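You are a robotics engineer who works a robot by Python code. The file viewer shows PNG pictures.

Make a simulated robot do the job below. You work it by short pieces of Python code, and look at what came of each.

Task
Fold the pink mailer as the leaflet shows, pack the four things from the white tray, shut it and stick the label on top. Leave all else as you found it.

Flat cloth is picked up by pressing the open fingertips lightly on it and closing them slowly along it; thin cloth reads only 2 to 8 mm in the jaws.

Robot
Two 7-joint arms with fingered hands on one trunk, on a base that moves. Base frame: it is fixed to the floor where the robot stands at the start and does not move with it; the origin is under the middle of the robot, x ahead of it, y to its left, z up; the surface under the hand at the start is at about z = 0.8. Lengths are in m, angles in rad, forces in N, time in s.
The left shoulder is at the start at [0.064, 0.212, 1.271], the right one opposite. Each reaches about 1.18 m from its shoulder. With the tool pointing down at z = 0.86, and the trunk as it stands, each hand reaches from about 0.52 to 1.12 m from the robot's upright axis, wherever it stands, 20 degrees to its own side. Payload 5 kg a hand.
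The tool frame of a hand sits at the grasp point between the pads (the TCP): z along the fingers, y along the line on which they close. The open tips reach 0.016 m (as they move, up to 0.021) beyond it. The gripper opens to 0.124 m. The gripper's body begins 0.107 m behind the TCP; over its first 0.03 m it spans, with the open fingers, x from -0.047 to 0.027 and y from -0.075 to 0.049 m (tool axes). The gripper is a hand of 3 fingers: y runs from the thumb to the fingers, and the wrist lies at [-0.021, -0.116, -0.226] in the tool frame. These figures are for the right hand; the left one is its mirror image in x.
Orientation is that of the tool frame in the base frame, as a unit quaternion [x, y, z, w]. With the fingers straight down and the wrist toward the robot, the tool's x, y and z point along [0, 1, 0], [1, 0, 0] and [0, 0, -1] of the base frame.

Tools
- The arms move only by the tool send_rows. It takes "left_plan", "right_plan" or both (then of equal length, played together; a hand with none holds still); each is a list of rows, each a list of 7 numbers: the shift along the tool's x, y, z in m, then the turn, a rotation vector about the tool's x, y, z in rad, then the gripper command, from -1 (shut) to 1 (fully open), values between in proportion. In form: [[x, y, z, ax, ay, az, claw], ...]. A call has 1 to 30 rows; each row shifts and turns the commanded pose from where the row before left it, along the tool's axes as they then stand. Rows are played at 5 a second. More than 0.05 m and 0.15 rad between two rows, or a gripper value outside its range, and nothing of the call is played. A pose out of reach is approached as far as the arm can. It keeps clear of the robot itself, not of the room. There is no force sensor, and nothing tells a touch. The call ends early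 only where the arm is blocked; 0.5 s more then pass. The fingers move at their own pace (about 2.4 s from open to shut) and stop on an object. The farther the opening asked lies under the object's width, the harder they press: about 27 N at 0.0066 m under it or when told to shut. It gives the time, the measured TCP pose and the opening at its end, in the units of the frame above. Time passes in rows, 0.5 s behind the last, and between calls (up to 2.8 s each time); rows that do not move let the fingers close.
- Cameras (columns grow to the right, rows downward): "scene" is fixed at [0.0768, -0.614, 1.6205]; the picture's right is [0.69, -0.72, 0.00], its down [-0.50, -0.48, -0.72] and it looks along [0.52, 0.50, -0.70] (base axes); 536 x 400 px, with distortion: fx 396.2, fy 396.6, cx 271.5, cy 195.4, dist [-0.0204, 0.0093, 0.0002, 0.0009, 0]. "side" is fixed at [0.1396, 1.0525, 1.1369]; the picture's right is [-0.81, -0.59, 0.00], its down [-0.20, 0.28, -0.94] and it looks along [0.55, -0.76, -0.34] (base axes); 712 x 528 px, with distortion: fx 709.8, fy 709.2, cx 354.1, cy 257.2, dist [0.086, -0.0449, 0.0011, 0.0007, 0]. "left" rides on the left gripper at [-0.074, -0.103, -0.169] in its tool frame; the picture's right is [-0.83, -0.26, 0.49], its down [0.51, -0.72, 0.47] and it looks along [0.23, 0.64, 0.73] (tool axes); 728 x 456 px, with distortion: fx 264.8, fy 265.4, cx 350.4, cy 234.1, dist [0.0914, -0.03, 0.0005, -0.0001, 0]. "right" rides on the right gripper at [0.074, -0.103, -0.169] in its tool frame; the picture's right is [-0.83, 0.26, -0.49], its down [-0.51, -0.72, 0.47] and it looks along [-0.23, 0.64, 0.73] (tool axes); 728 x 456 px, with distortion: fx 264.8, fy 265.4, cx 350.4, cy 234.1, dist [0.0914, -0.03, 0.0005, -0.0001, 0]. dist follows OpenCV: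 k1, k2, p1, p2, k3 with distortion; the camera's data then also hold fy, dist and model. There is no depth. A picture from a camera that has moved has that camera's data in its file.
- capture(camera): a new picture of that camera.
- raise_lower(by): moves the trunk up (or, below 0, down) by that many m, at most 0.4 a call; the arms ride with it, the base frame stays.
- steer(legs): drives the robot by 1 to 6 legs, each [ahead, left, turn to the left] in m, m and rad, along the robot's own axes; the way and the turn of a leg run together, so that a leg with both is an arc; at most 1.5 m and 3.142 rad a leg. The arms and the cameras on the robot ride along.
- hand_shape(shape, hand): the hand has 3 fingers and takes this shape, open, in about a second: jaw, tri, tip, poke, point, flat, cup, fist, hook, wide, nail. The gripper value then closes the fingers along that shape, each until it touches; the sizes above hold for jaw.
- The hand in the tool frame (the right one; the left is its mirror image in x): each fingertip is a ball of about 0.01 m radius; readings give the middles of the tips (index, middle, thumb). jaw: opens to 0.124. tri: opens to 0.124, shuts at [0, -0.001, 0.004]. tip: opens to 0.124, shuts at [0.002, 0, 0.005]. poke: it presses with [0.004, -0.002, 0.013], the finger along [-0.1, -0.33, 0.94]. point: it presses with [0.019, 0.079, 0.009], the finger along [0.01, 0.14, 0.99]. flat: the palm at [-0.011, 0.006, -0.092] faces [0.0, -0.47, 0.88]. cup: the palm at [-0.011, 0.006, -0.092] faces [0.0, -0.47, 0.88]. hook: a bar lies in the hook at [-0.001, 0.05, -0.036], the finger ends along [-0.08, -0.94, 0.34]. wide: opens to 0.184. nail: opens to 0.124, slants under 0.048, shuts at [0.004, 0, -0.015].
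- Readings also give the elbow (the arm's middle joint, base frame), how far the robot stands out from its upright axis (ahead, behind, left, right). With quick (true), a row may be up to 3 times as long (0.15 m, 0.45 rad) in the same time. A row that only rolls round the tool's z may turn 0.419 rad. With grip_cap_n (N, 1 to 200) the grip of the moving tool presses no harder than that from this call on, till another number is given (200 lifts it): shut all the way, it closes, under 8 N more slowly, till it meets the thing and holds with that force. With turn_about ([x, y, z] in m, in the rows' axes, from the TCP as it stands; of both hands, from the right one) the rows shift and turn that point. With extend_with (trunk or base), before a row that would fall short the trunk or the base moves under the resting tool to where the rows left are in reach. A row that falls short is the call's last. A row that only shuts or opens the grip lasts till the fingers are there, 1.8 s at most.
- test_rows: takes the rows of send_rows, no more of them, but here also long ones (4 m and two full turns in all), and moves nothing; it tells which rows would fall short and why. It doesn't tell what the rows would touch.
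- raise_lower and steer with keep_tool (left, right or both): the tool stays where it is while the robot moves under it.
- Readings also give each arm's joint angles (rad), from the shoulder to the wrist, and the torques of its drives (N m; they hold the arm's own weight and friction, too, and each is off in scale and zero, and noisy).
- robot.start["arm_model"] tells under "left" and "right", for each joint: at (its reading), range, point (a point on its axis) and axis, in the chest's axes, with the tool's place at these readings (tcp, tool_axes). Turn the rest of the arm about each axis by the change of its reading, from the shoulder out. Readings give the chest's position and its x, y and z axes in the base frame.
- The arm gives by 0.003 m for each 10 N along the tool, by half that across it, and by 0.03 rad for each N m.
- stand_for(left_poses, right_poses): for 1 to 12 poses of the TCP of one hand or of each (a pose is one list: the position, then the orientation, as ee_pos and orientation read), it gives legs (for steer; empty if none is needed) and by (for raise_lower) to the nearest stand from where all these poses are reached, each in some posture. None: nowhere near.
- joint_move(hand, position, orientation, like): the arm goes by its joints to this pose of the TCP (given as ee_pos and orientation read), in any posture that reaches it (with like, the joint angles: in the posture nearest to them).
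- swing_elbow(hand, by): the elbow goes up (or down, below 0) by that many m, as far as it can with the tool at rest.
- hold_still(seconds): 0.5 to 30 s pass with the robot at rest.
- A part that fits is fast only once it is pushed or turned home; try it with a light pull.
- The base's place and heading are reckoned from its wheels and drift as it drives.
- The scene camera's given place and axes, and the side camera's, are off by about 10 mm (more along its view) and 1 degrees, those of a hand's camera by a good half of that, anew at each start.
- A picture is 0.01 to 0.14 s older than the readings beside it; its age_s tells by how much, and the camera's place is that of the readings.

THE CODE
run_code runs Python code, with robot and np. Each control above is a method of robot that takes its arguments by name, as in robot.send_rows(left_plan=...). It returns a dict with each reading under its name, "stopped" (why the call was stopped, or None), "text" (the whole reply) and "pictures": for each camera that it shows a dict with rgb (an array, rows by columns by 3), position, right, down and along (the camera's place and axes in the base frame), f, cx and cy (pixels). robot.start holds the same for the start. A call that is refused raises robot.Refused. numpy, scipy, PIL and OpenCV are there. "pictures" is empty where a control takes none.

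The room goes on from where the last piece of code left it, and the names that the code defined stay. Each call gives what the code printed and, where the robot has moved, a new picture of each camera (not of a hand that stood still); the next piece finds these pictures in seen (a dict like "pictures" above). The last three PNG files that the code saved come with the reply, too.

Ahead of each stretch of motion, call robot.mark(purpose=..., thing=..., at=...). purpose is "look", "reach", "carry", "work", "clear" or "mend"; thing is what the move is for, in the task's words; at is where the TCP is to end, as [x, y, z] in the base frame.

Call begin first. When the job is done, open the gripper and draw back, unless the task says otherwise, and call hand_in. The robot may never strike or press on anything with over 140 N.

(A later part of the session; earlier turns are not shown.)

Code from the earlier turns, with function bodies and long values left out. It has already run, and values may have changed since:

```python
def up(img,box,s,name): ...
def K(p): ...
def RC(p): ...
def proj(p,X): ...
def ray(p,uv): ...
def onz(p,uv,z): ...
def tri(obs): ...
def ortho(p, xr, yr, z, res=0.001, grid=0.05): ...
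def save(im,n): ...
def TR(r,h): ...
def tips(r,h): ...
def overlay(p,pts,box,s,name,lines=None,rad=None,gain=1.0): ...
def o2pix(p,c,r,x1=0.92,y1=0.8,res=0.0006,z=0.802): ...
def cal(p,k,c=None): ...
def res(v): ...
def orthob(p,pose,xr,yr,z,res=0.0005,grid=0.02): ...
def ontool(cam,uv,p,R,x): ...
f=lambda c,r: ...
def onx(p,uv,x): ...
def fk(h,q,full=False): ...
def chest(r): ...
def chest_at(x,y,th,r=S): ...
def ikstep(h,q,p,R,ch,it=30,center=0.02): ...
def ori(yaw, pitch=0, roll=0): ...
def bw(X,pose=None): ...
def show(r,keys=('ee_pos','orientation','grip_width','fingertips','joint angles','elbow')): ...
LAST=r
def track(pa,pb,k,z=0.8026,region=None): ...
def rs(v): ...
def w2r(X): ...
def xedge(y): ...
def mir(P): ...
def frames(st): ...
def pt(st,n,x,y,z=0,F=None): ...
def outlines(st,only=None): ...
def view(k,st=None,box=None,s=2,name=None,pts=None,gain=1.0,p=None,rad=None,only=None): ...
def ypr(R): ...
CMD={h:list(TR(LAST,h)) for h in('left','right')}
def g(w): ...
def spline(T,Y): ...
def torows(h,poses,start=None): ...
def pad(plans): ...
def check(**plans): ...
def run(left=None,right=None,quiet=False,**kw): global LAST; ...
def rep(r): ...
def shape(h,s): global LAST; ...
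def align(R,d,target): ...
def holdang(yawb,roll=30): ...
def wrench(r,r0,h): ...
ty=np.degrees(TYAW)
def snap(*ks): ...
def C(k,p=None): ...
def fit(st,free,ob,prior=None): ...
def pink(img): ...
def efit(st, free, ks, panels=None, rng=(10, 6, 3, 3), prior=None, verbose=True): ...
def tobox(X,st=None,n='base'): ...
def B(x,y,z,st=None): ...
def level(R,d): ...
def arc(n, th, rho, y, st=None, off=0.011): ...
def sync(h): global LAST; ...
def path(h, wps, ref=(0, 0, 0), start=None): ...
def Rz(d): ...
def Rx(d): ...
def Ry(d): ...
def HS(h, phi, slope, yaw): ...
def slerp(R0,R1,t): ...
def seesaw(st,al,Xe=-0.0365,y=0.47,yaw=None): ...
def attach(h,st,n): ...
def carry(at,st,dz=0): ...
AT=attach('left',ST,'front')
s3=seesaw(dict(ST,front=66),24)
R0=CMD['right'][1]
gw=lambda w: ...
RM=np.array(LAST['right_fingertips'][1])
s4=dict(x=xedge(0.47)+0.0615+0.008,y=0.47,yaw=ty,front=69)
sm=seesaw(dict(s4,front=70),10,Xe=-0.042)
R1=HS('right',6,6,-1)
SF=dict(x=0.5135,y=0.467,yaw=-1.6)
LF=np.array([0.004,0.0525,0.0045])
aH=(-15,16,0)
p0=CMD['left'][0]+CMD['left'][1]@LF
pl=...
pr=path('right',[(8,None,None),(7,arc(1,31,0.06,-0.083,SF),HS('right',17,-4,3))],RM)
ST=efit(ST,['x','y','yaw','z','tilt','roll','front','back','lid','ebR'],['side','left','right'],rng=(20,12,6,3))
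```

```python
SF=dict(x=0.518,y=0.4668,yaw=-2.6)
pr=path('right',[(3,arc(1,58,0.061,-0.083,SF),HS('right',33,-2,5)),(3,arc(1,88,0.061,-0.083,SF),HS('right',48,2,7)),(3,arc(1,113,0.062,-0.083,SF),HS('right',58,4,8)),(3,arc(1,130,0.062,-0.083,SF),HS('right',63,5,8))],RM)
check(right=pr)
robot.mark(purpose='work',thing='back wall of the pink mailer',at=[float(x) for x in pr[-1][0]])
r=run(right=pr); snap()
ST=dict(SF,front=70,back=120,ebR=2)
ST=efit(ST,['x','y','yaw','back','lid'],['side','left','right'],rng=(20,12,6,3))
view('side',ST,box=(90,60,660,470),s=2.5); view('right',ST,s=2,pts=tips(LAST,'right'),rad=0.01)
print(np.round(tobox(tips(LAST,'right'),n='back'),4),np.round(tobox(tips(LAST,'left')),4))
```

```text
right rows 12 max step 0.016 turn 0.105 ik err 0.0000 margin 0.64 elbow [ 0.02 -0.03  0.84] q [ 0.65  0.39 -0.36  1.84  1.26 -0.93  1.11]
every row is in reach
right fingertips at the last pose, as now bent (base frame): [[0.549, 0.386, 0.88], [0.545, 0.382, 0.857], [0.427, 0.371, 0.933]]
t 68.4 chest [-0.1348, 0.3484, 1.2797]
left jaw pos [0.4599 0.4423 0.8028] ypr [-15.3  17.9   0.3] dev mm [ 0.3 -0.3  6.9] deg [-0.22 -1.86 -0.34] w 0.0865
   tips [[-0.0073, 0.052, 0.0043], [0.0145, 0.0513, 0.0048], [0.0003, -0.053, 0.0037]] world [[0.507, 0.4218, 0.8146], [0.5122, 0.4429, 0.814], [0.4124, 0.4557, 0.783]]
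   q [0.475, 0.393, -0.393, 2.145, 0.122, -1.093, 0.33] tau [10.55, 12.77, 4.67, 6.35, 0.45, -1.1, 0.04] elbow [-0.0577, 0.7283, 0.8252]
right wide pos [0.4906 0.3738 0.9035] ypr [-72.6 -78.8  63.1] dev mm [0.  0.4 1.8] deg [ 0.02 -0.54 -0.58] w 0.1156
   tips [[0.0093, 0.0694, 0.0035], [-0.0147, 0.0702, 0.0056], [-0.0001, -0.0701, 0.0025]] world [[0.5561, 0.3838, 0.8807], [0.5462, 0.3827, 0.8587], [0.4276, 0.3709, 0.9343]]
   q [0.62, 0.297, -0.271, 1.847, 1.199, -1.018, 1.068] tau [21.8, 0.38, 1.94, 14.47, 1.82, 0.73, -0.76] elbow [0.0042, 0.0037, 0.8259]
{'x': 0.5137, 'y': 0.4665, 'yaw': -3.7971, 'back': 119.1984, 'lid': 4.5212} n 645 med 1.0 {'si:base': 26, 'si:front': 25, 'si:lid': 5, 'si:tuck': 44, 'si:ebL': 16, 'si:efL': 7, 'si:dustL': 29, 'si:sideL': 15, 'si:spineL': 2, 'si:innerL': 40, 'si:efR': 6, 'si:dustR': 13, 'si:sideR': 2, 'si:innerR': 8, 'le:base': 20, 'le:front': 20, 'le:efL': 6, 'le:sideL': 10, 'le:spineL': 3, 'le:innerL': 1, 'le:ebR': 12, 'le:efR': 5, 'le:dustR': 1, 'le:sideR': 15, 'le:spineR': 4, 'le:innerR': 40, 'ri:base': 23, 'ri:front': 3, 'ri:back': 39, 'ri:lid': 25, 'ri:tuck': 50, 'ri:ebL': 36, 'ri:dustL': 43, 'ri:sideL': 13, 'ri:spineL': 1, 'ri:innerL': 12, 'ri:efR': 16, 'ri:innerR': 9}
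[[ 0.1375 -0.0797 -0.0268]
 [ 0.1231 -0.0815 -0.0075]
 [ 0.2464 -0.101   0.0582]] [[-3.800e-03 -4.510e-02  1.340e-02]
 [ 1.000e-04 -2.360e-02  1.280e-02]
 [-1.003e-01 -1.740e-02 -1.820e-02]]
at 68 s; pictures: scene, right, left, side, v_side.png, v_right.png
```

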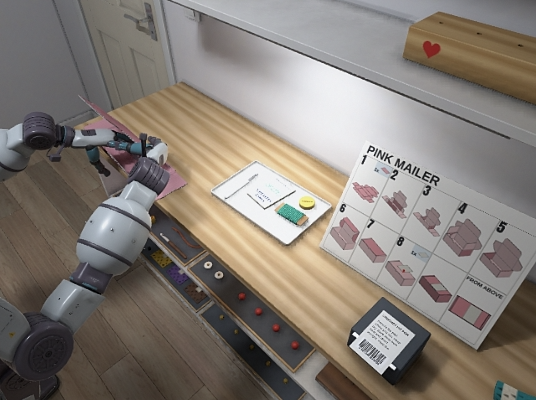

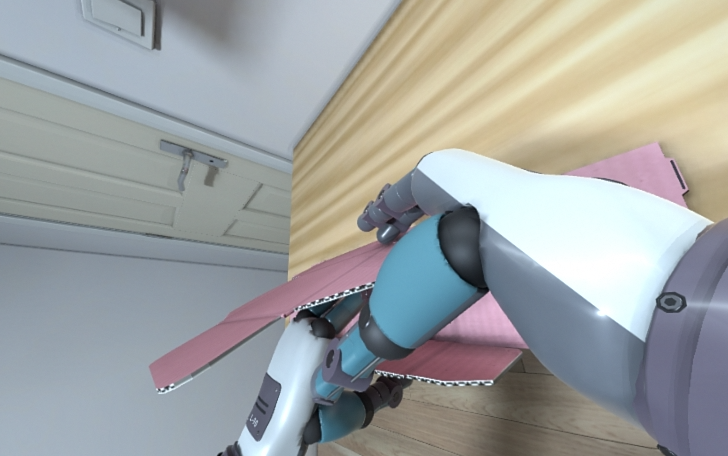

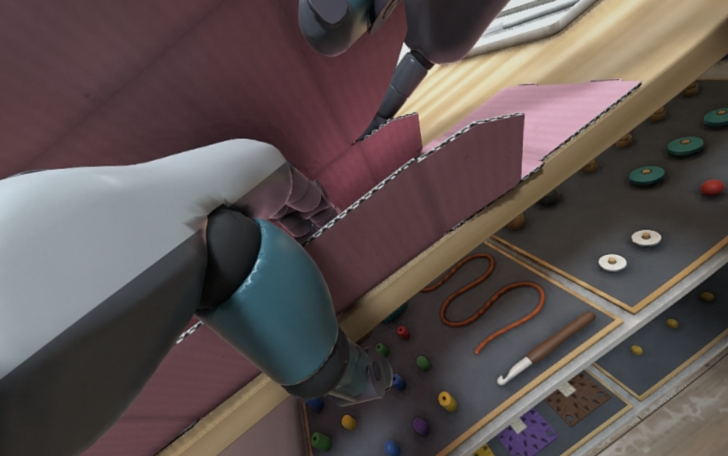

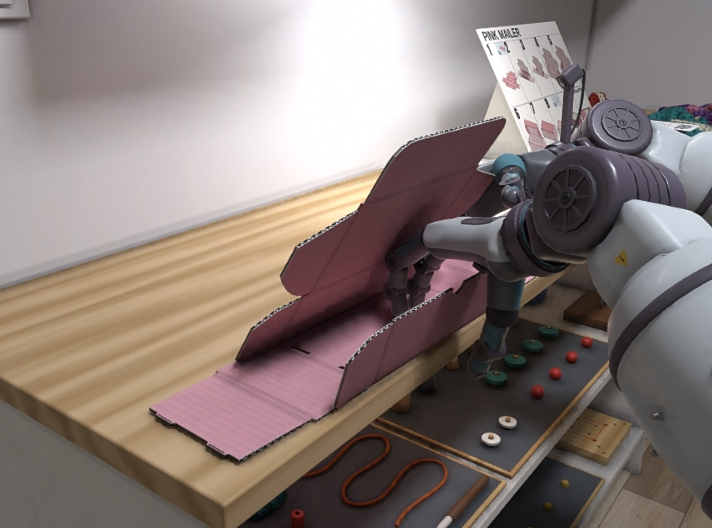

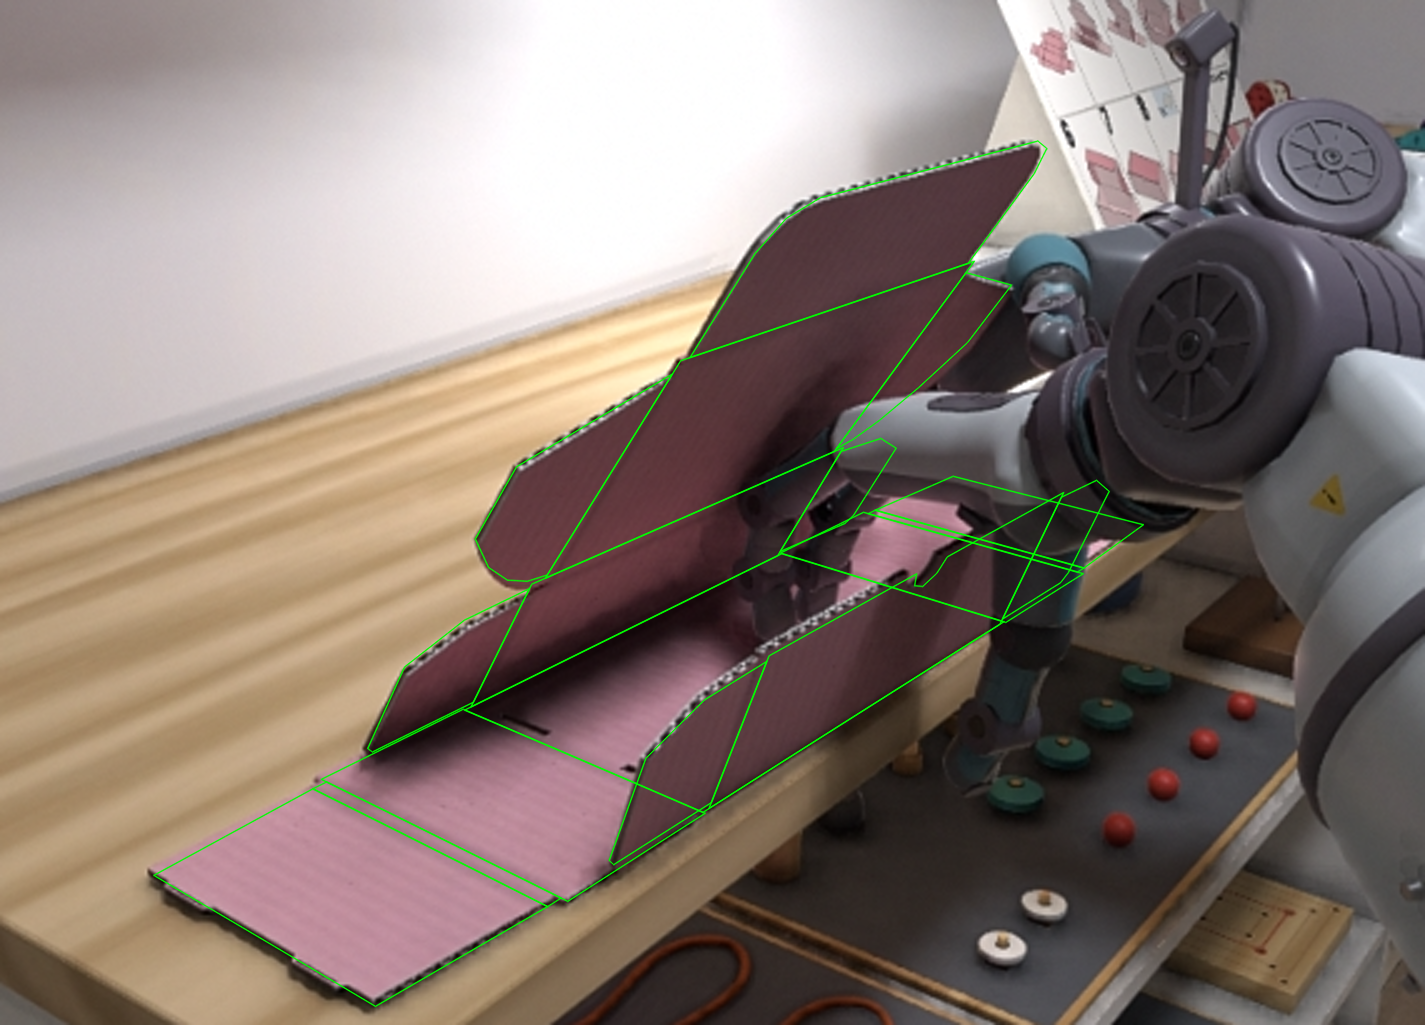

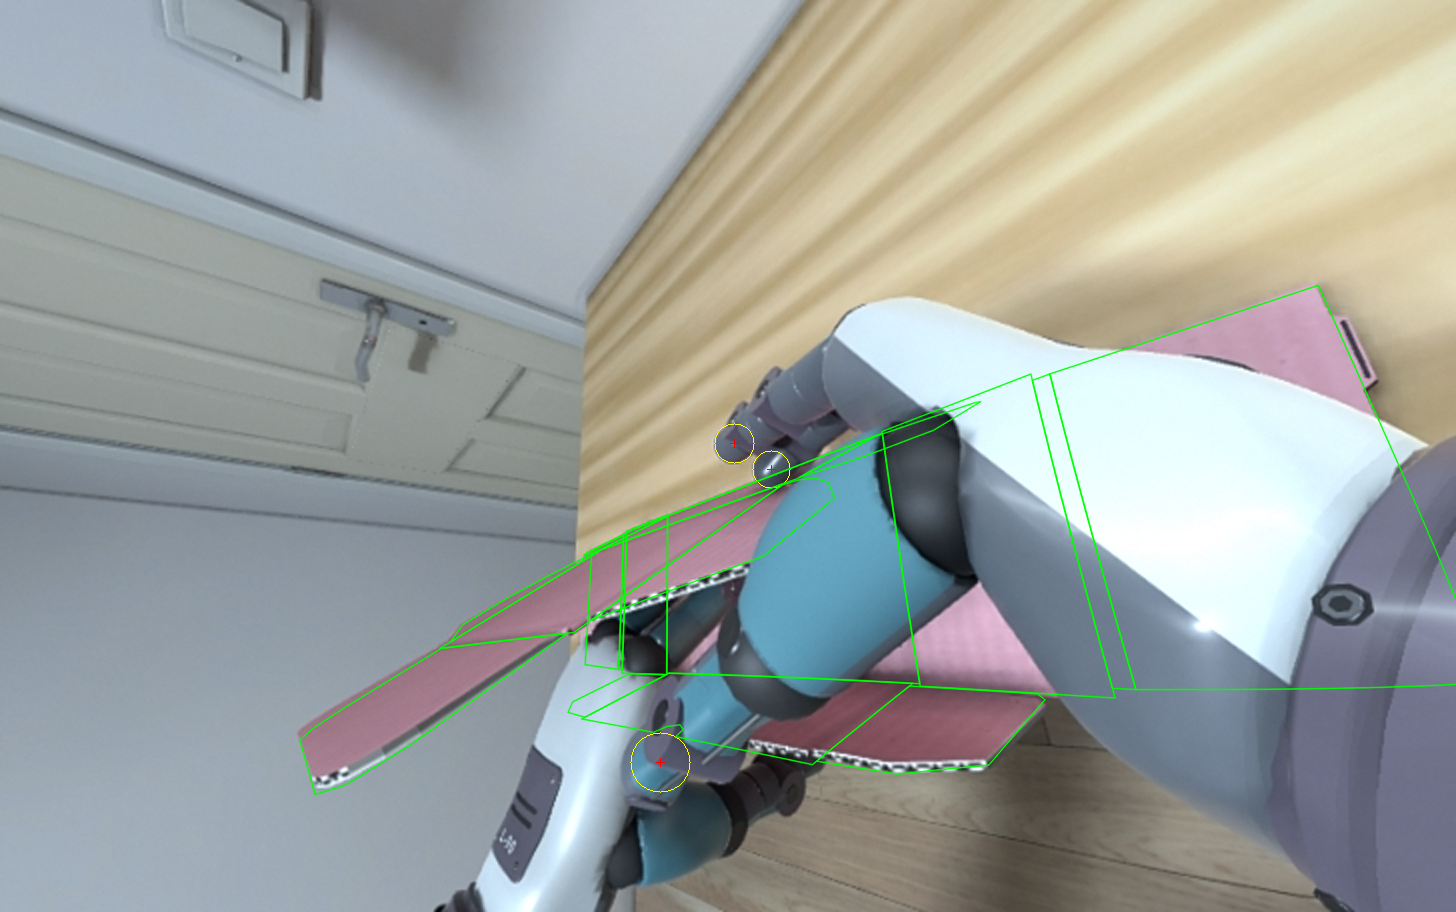

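```python
SF=dict(x=0.5145,y=0.4665,yaw=-3.5)
pr=path('right',[(3,arc(1,96,0.06,-0.085,SF),HS('right',56,6,5),gw(0.125)),(3,arc(1,60,0.058,-0.095,SF),HS('right',55,9,2),gw(0.15)),(4,B(0.108,-0.155,0.024,SF),HS('right',66,16,-1),1.0),(6,B(0.079,-0.163,0.011,SF),HS('right',90,25,-3.5),1.0)],RM)
WO=np.array([[0.008,0.1017,-0.0207],[-0.0166,0.1054,-0.0179],[0.0119,-0.0935,-0.0115]])
WJ=np.array([[0.009,0.0707,0.004],[-0.0154,0.0726,0.0047],[0.0,-0.0723,0.002]])
def wtips(w):
    if w>=0.124: t=(w-0.124)/0.06; return WJ*(1-t)+WO*t
    a=WJ.copy(); a[:2,1]-=(0.124-w)/2; a[2,1]+=(0.124-w)/2; return a
def dump(pp,st,step=1,wide=True,h='right'):
    for p,R,gq in pp[::step]+([pp[-1]] if (len(pp)-1)%step else []):
        tp=wtips((gq+1)/2*(0.184 if wide else 0.124))*([1,1,1] if h=='right' else [-1,1,1])
        print(np.round(tobox(p+tp@R.T,st),3).tolist())
dump(pr,SF)
check(right=pr)
```

```text
[[0.055, -0.08, 0.078], [0.045, -0.083, 0.056], [-0.07, -0.1, 0.139]]
[[0.068, -0.081, 0.08], [0.057, -0.084, 0.058], [-0.056, -0.097, 0.148]]
[[0.082, -0.083, 0.08], [0.07, -0.086, 0.059], [-0.042, -0.095, 0.153]]
[[0.098, -0.087, 0.076], [0.086, -0.09, 0.055], [-0.03, -0.095, 0.153]]
[[0.115, -0.094, 0.067], [0.104, -0.097, 0.045], [-0.017, -0.096, 0.151]]
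[[0.127, -0.103, 0.058], [0.116, -0.106, 0.036], [-0.011, -0.099, 0.149]]
[[0.134, -0.119, 0.051], [0.123, -0.122, 0.029], [-0.013, -0.11, 0.145]]
[[0.141, -0.143, 0.044], [0.131, -0.147, 0.022], [-0.017, -0.128, 0.137]]
[[0.147, -0.166, 0.04], [0.139, -0.169, 0.017], [-0.024, -0.145, 0.127]]
[[0.148, -0.176, 0.039], [0.142, -0.18, 0.015], [-0.03, -0.152, 0.116]]
[[0.146, -0.177, 0.039], [0.141, -0.182, 0.015], [-0.037, -0.153, 0.104]]
[[0.139, -0.178, 0.04], [0.137, -0.183, 0.015], [-0.048, -0.155, 0.089]]
[[0.131, -0.178, 0.041], [0.131, -0.184, 0.017], [-0.06, -0.158, 0.074]]
[[0.123, -0.177, 0.042], [0.124, -0.184, 0.018], [-0.071, -0.162, 0.06]]
[[0.116, -0.177, 0.043], [0.118, -0.185, 0.019], [-0.079, -0.165, 0.049]]
[[0.111, -0.177, 0.043], [0.115, -0.185, 0.02], [-0.084, -0.167, 0.043]]
right rows 16 max step 0.020 turn 0.090 ik err 0.0000 margin 0.68 elbow [-0.02 -0.08  0.86] q [ 0.59  0.5  -0.39  1.81  1.12 -0.63  0.68]
every row is in reach
right fingertips at the last pose, as now bent (base frame): [[0.585, 0.308, 0.834], [0.585, 0.299, 0.812], [0.445, 0.313, 0.826]]
at 68 s; pictures: scene, side
```

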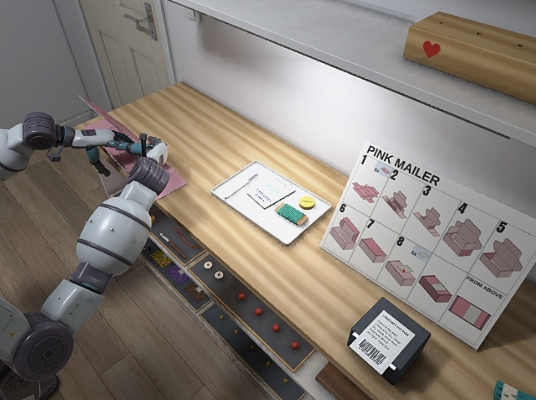

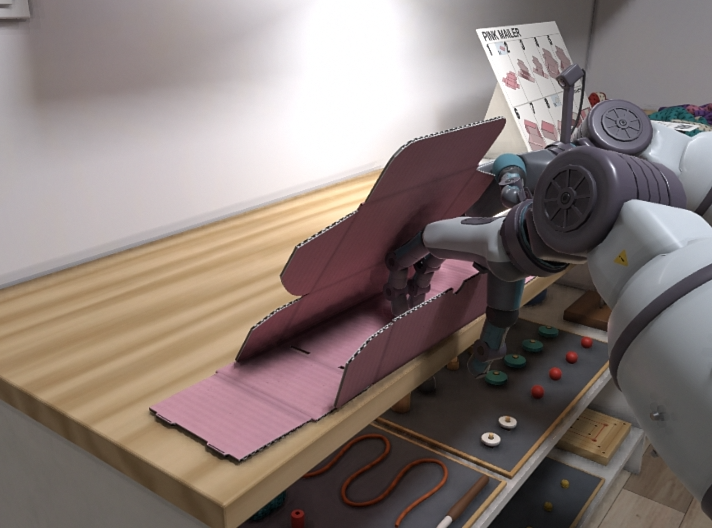

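```python
pr=path('right',[(3,arc(1,96,0.06,-0.085,SF),HS('right',57,6,5),gw(0.122)),(3,arc(1,62,0.057,-0.098,SF),HS('right',60,10,2),gw(0.14)),(4,B(0.091,-0.163,0.025,SF),HS('right',72,18,-1),gw(0.178)),(5,B(0.074,-0.172,0.007,SF),HS('right',90,25,-3.5),1.0)],RM)
dump(pr[5:],SF)
robot.mark(purpose='reach',thing='right ears of the pink mailer',at=[float(x) for x in pr[-1][0]])
r=run(right=pr); snap()
ST=dict(SF,front=70,back=57,ebR=2)
ST=efit(ST,['x','y','yaw','back','lid'],['side','left','right'],rng=(20,12,6,3))
view('side',ST,box=(90,60,660,470),s=2.5); view('right',ST,s=2,pts=tips(LAST,'right'),rad=0.01); view('left',ST,s=2,pts=tips(LAST,'right'),rad=0.01)
print(np.round(tobox(tips(LAST,'right')),4),np.round(tobox(tips(LAST,'left')),4))
```

```text
[[0.119, -0.101, 0.063], [0.109, -0.105, 0.041], [-0.02, -0.101, 0.135]]
[[0.123, -0.118, 0.057], [0.114, -0.122, 0.034], [-0.026, -0.114, 0.129]]
[[0.126, -0.144, 0.051], [0.119, -0.148, 0.028], [-0.035, -0.133, 0.121]]
[[0.128, -0.167, 0.047], [0.123, -0.172, 0.023], [-0.045, -0.152, 0.111]]
[[0.127, -0.18, 0.045], [0.123, -0.185, 0.021], [-0.054, -0.161, 0.1]]
[[0.123, -0.183, 0.043], [0.121, -0.189, 0.019], [-0.062, -0.163, 0.087]]
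[[0.119, -0.184, 0.042], [0.118, -0.191, 0.017], [-0.071, -0.167, 0.072]]
[[0.114, -0.185, 0.04], [0.115, -0.192, 0.017], [-0.079, -0.17, 0.058]]
[[0.109, -0.185, 0.04], [0.112, -0.193, 0.016], [-0.085, -0.174, 0.046]]
[[0.106, -0.186, 0.039], [0.11, -0.194, 0.016], [-0.089, -0.176, 0.039]]
t 72.6 chest [-0.1352, 0.3484, 1.2797]
left jaw pos [0.4591 0.4429 0.8027] ypr [-15.3  17.6   0.3] dev mm [-0.5  0.3  6.8] deg [-0.11 -1.63 -0.33] w 0.087
   tips [[-0.0073, 0.052, 0.0043], [0.0159, 0.0522, 0.0048], [0.0003, -0.053, 0.0037]] world [[0.5062, 0.4224, 0.8143], [0.5127, 0.4446, 0.814], [0.4116, 0.4564, 0.7831]]
   q [0.475, 0.393, -0.393, 2.147, 0.122, -1.096, 0.33] tau [12.02, 13.37, 4.49, 6.92, 0.32, -0.66, -0.12] elbow [-0.0584, 0.7298, 0.8298]
right wide pos [0.5094 0.2968 0.8252] ypr [-3.5  0.1 64.9] dev mm [0.5 0.6 0.9] deg [-0.14 -0.03 -0.07] w 0.1835
   tips [[0.0082, 0.1016, -0.0194], [-0.0161, 0.1019, -0.0189], [0.0002, -0.1027, -0.0194]] world [[0.6099, 0.2764, 0.8409], [0.6096, 0.2665, 0.8187], [0.4058, 0.2858, 0.8336]]
   q [0.541, 0.431, -0.3, 1.817, 1.126, -0.703, 0.599] tau [20.91, 6.36, 4.65, 15.71, 0.74, 1.83, -0.59] elbow [-0.0305, -0.0577, 0.8381]
{'x': 0.5131, 'y': 0.4679, 'yaw': -3.7929, 'back': 51.4791, 'lid': 0.2398} n 497 med 0.89 {'si:base': 1, 'si:front': 2, 'si:back': 1, 'si:lid': 3, 'si:tuck': 40, 'si:ebL': 16, 'si:efL': 1, 'si:dustL': 15, 'si:sideL': 7, 'si:spineL': 2, 'si:innerL': 38, 'si:ebR': 9, 'si:efR': 4, 'si:dustR': 30, 'si:sideR': 3, 'si:innerR': 4, 'le:front': 5, 'le:lid': 2, 'le:tuck': 40, 'le:sideL': 6, 'le:spineL': 3, 'le:innerL': 1, 'le:ebR': 17, 'le:dustR': 29, 'le:sideR': 7, 'le:spineR': 4, 'le:innerR': 27, 'ri:front': 6, 'ri:lid': 4, 'ri:tuck': 47, 'ri:ebL': 12, 'ri:efL': 5, 'ri:dustL': 29, 'ri:innerL': 13, 'ri:ebR': 16, 'ri:efR':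 1, 'ri:dustR': 29, 'ri:sideR': 3, 'ri:spineR': 1, 'ri:innerR': 14}
[[ 0.1093 -0.1847  0.0397]
 [ 0.1096 -0.1945  0.0175]
 [-0.095  -0.1888  0.0323]] [[-0.0039 -0.0459  0.013 ]
 [ 0.0011 -0.0232  0.0128]
 [-0.1005 -0.0182 -0.0181]]
at 73 s; pictures: scene, right, side, v_side.png, v_right.png, v_left.png
```

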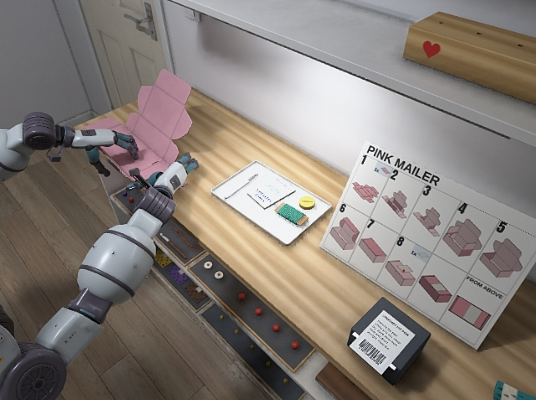

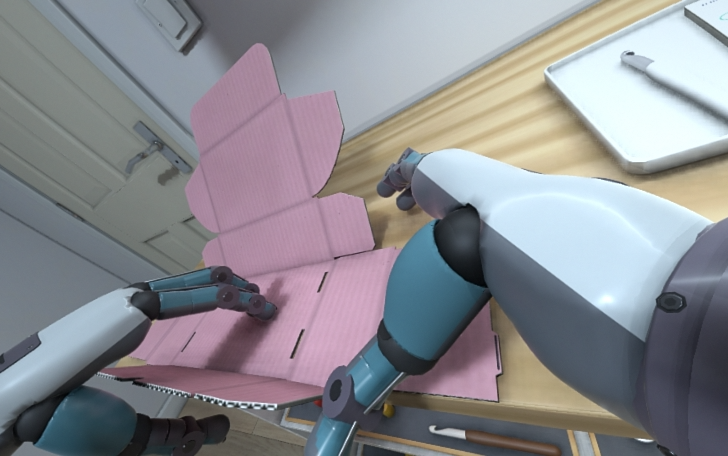

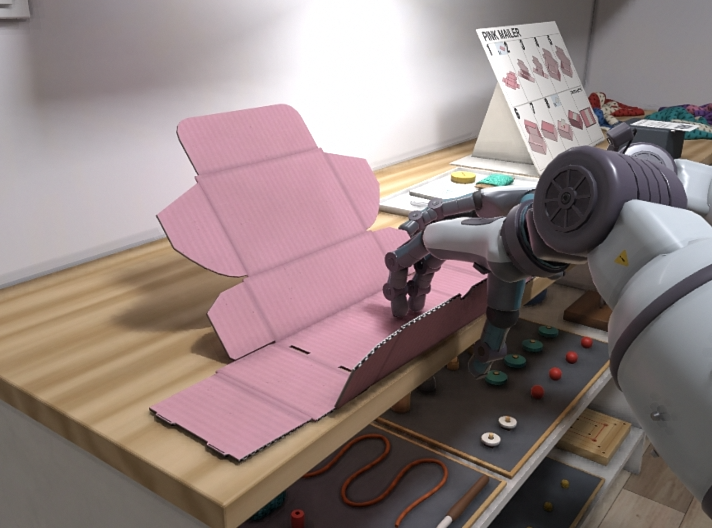

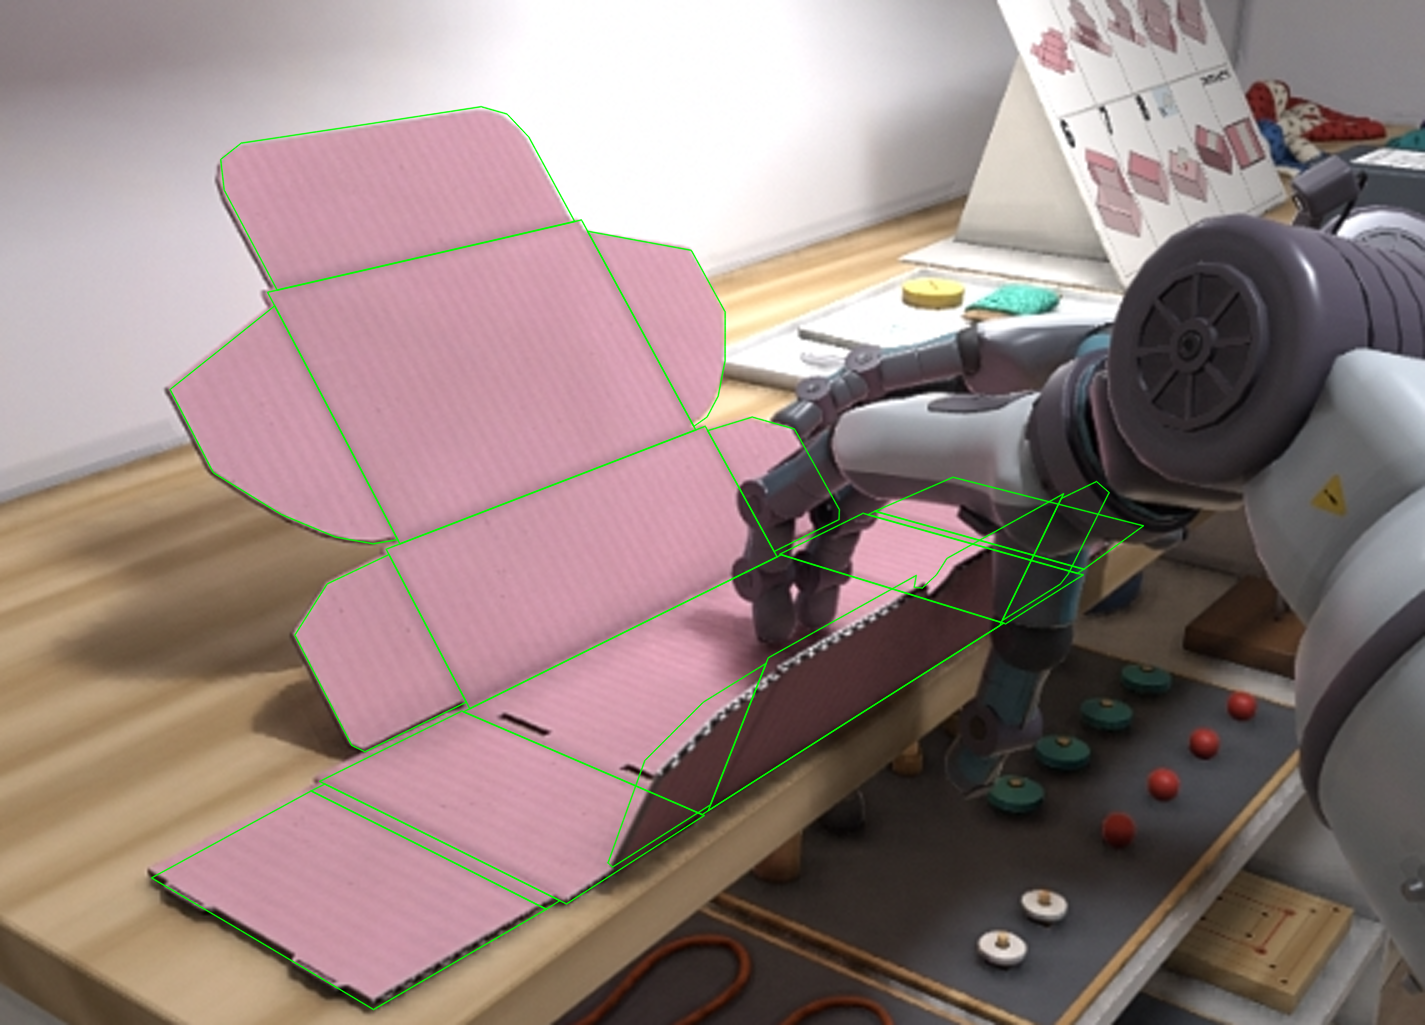

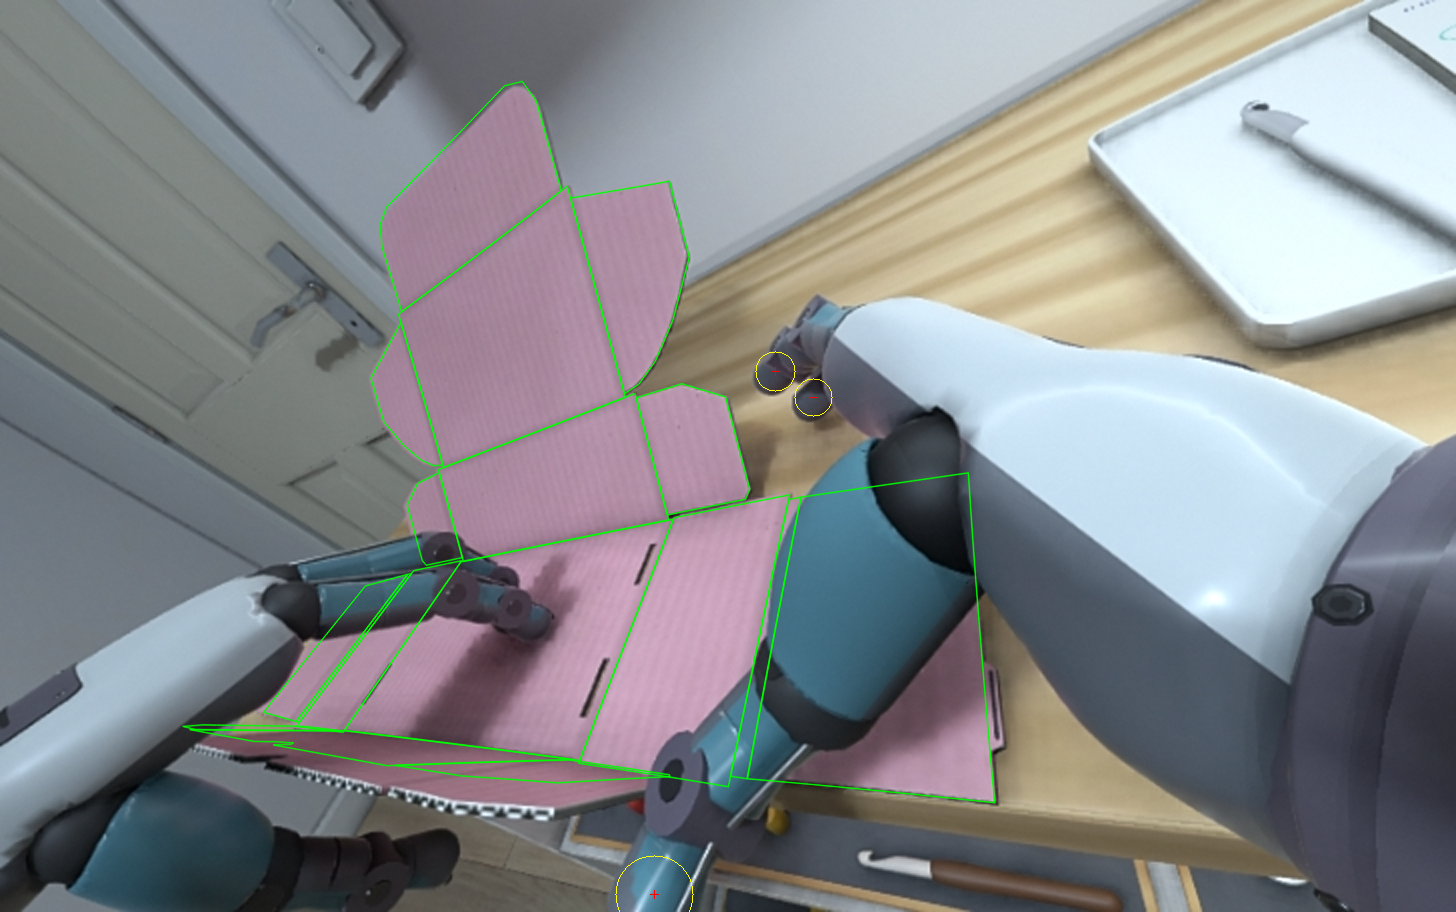

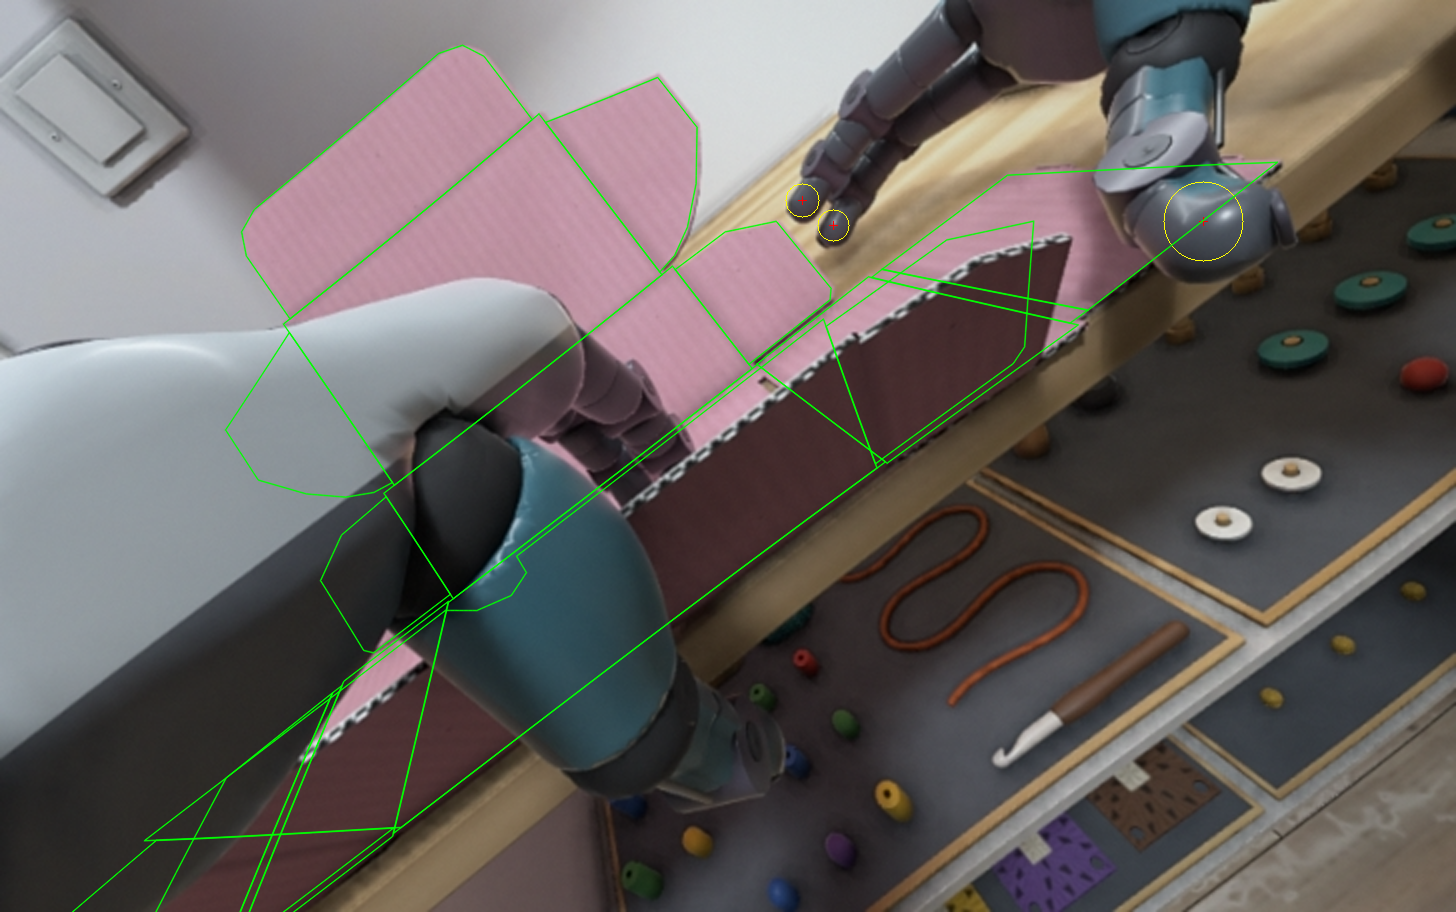

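```python
ST=fit(ST,['front'],[('right','efR',-.1165,-.162,(276.5,406)),('left','efR',-.1165,-.162,(534.5,119)),('side','efL',-.1165,.162,(90+657/2.5,60+777/2.5))])
WO=np.array([[0.0082,0.1016,-0.0194],[-0.0161,0.1019,-0.0189],[0.0002,-0.1027,-0.0194]])
def wtips(w):
    if w>=0.124:
        t=(w-0.124)/0.06; a=WJ*(1-t)+WO*t; a[:,2]=WJ[:,2]+(WO-WJ)[:,2]*(0.6*t+0.4*t*t); return a
    a=WJ.copy(); a[:2,1]-=(0.124-w)/2; a[2,1]+=(0.124-w)/2; return a
def grasp_wp(h,n,xt,xi,y,zi,R,st):
    # thumb at X=xt, index at X=xi, the index at Y=y and height zi (box frame)
    w=min(0.184,xi-xt-0.02); tp=wtips(w)*([1,1,1] if h=='right' else [-1,1,1])
    return (n,B(xi,y,zi,st)-R@tp[0],R,gw(w))
SF=dict(x=0.5135,y=0.4675,yaw=-3.7)
RH=HS('right',90,25,SF['yaw'])
W=[(3,-0.095,0.109,-0.156,0.040),(8,-0.056,0.066,-0.146,0.046),(4,-0.037,0.046,-0.130,0.055),(3,-0.035,0.043,-0.1035,0.058),(3,-0.044,0.043,-0.079,0.056),(4,-0.063,0.055,-0.064,0.050),(1,-0.063,0.055,-0.064,0.050)]
pr=path('right',[grasp_wp('right',*w,RH,SF) for w in W])
check(right=pr)
robot.mark(purpose='work',thing='right ears of the pink mailer',at=[float(x) for x in pr[-1][0]])
r=run(right=pr); snap()
ST.update(front=52,back=44,ebR=150,efR=150)
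ST=efit(ST,['x','y','yaw','back','lid'],['side','left','right'],rng=(20,12,6,3))
view('right',ST,box=(100,100,500,456),s=3,pts=tips(LAST,'right'),rad=0.01); view('left',ST,box=(250,0,650,330),s=3,pts=tips(LAST,'right'),rad=0.01)
print(np.round(tobox(tips(LAST,'right')),4),np.round(tobox(tips(LAST,'left')),4))
```

```text
{'front': 60.9449} res [-0.3, 3.3, -3.8, -2.0, 1.7, -0.4]
right rows 26 max step 0.013 turn 0.002 ik err 0.0000 margin 0.65 elbow [-0.01 -0.01  0.83] q [ 0.59  0.34 -0.43  1.86  0.85 -0.7   0.83]
every row is in reach
right fingertips at the last pose, as now bent (base frame): [[0.607, 0.376, 0.86], [0.607, 0.366, 0.838], [0.403, 0.386, 0.852]]
t 78.7 chest [-0.1349, 0.3485, 1.2797]
left jaw pos [0.4607 0.4444 0.8027] ypr [-15.2  17.8   0.3] dev mm [1.1 1.8 6.8] deg [-0.15 -1.79 -0.17] w 0.0874
   tips [[-0.0073, 0.052, 0.0043], [0.0149, 0.0521, 0.0048], [0.0003, -0.053, 0.0037]] world [[0.5078, 0.424, 0.8144], [0.5139, 0.4454, 0.8141], [0.4132, 0.4577, 0.783]]
   q [0.475, 0.391, -0.391, 2.145, 0.119, -1.096, 0.332] tau [10.97, 11.77, 4.03, 7.41, 0.94, -0.86, -0.03] elbow [-0.0581, 0.7291, 0.8242]
right wide pos [0.506  0.3971 0.8429] ypr [-3.9  0.2 65. ] dev mm [-0.2  0.7 -1.1] deg [ 0.04 -0.09 -0.39] w 0.1025
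   tips [[0.0095, 0.0576, 0.0051], [-0.0147, 0.0667, 0.0039], [0.0015, -0.0666, 0.0033]] world [[0.5641, 0.4016, 0.8494], [0.5724, 0.3897, 0.828], [0.4398, 0.4055, 0.8428]]
   q [0.567, 0.274, -0.368, 1.859, 0.84, -0.745, 0.771] tau [21.2, -0.95, 2.45, 14.74, 0.85, 1.64, -0.6] elbow [-0.0177, 0.0199, 0.8184]
{'x': 0.5161, 'y': 0.4689, 'yaw': -4.7224, 'back': 38.3641, 'lid': -0.2775} n 468 med 0.75 {'si:base': 1, 'si:front': 2, 'si:back': 5, 'si:lid': 3, 'si:tuck': 36, 'si:ebL': 16, 'si:efL': 3, 'si:dustL': 17, 'si:sideL': 13, 'si:spineL': 2, 'si:innerL': 39, 'si:ebR': 8, 'si:efR': 3, 'si:dustR': 30, 'si:sideR': 6, 'si:innerR': 7, 'le:back': 6, 'le:tuck': 11, 'le:ebL': 1, 'le:sideL': 5, 'le:spineL': 3, 'le:innerL': 2, 'le:ebR': 6, 'le:dustR': 14, 'le:sideR': 13, 'le:spineR': 4, 'le:innerR': 40, 'ri:base': 1, 'ri:front': 19, 'ri:back': 5, 'ri:lid': 4, 'ri:tuck': 47, 'ri:ebL': 14, 'ri:dustL': 29, 'ri:ebR': 3, 'ri:efR': 10, 'ri:dustR': 25, 'ri:sideR': 12, 'ri:spineR': 1, 'ri:innerR': 2}
[[ 0.0533 -0.0631  0.0482]
 [ 0.0626 -0.0743  0.0268]
 [-0.0708 -0.0695  0.0415]] [[-0.0045 -0.0454  0.0132]
 [-0.0003 -0.0236  0.0129]
 [-0.1016 -0.0196 -0.0182]]
at 79 s; pictures: scene, right, side, v_right.png, v_left.png
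```

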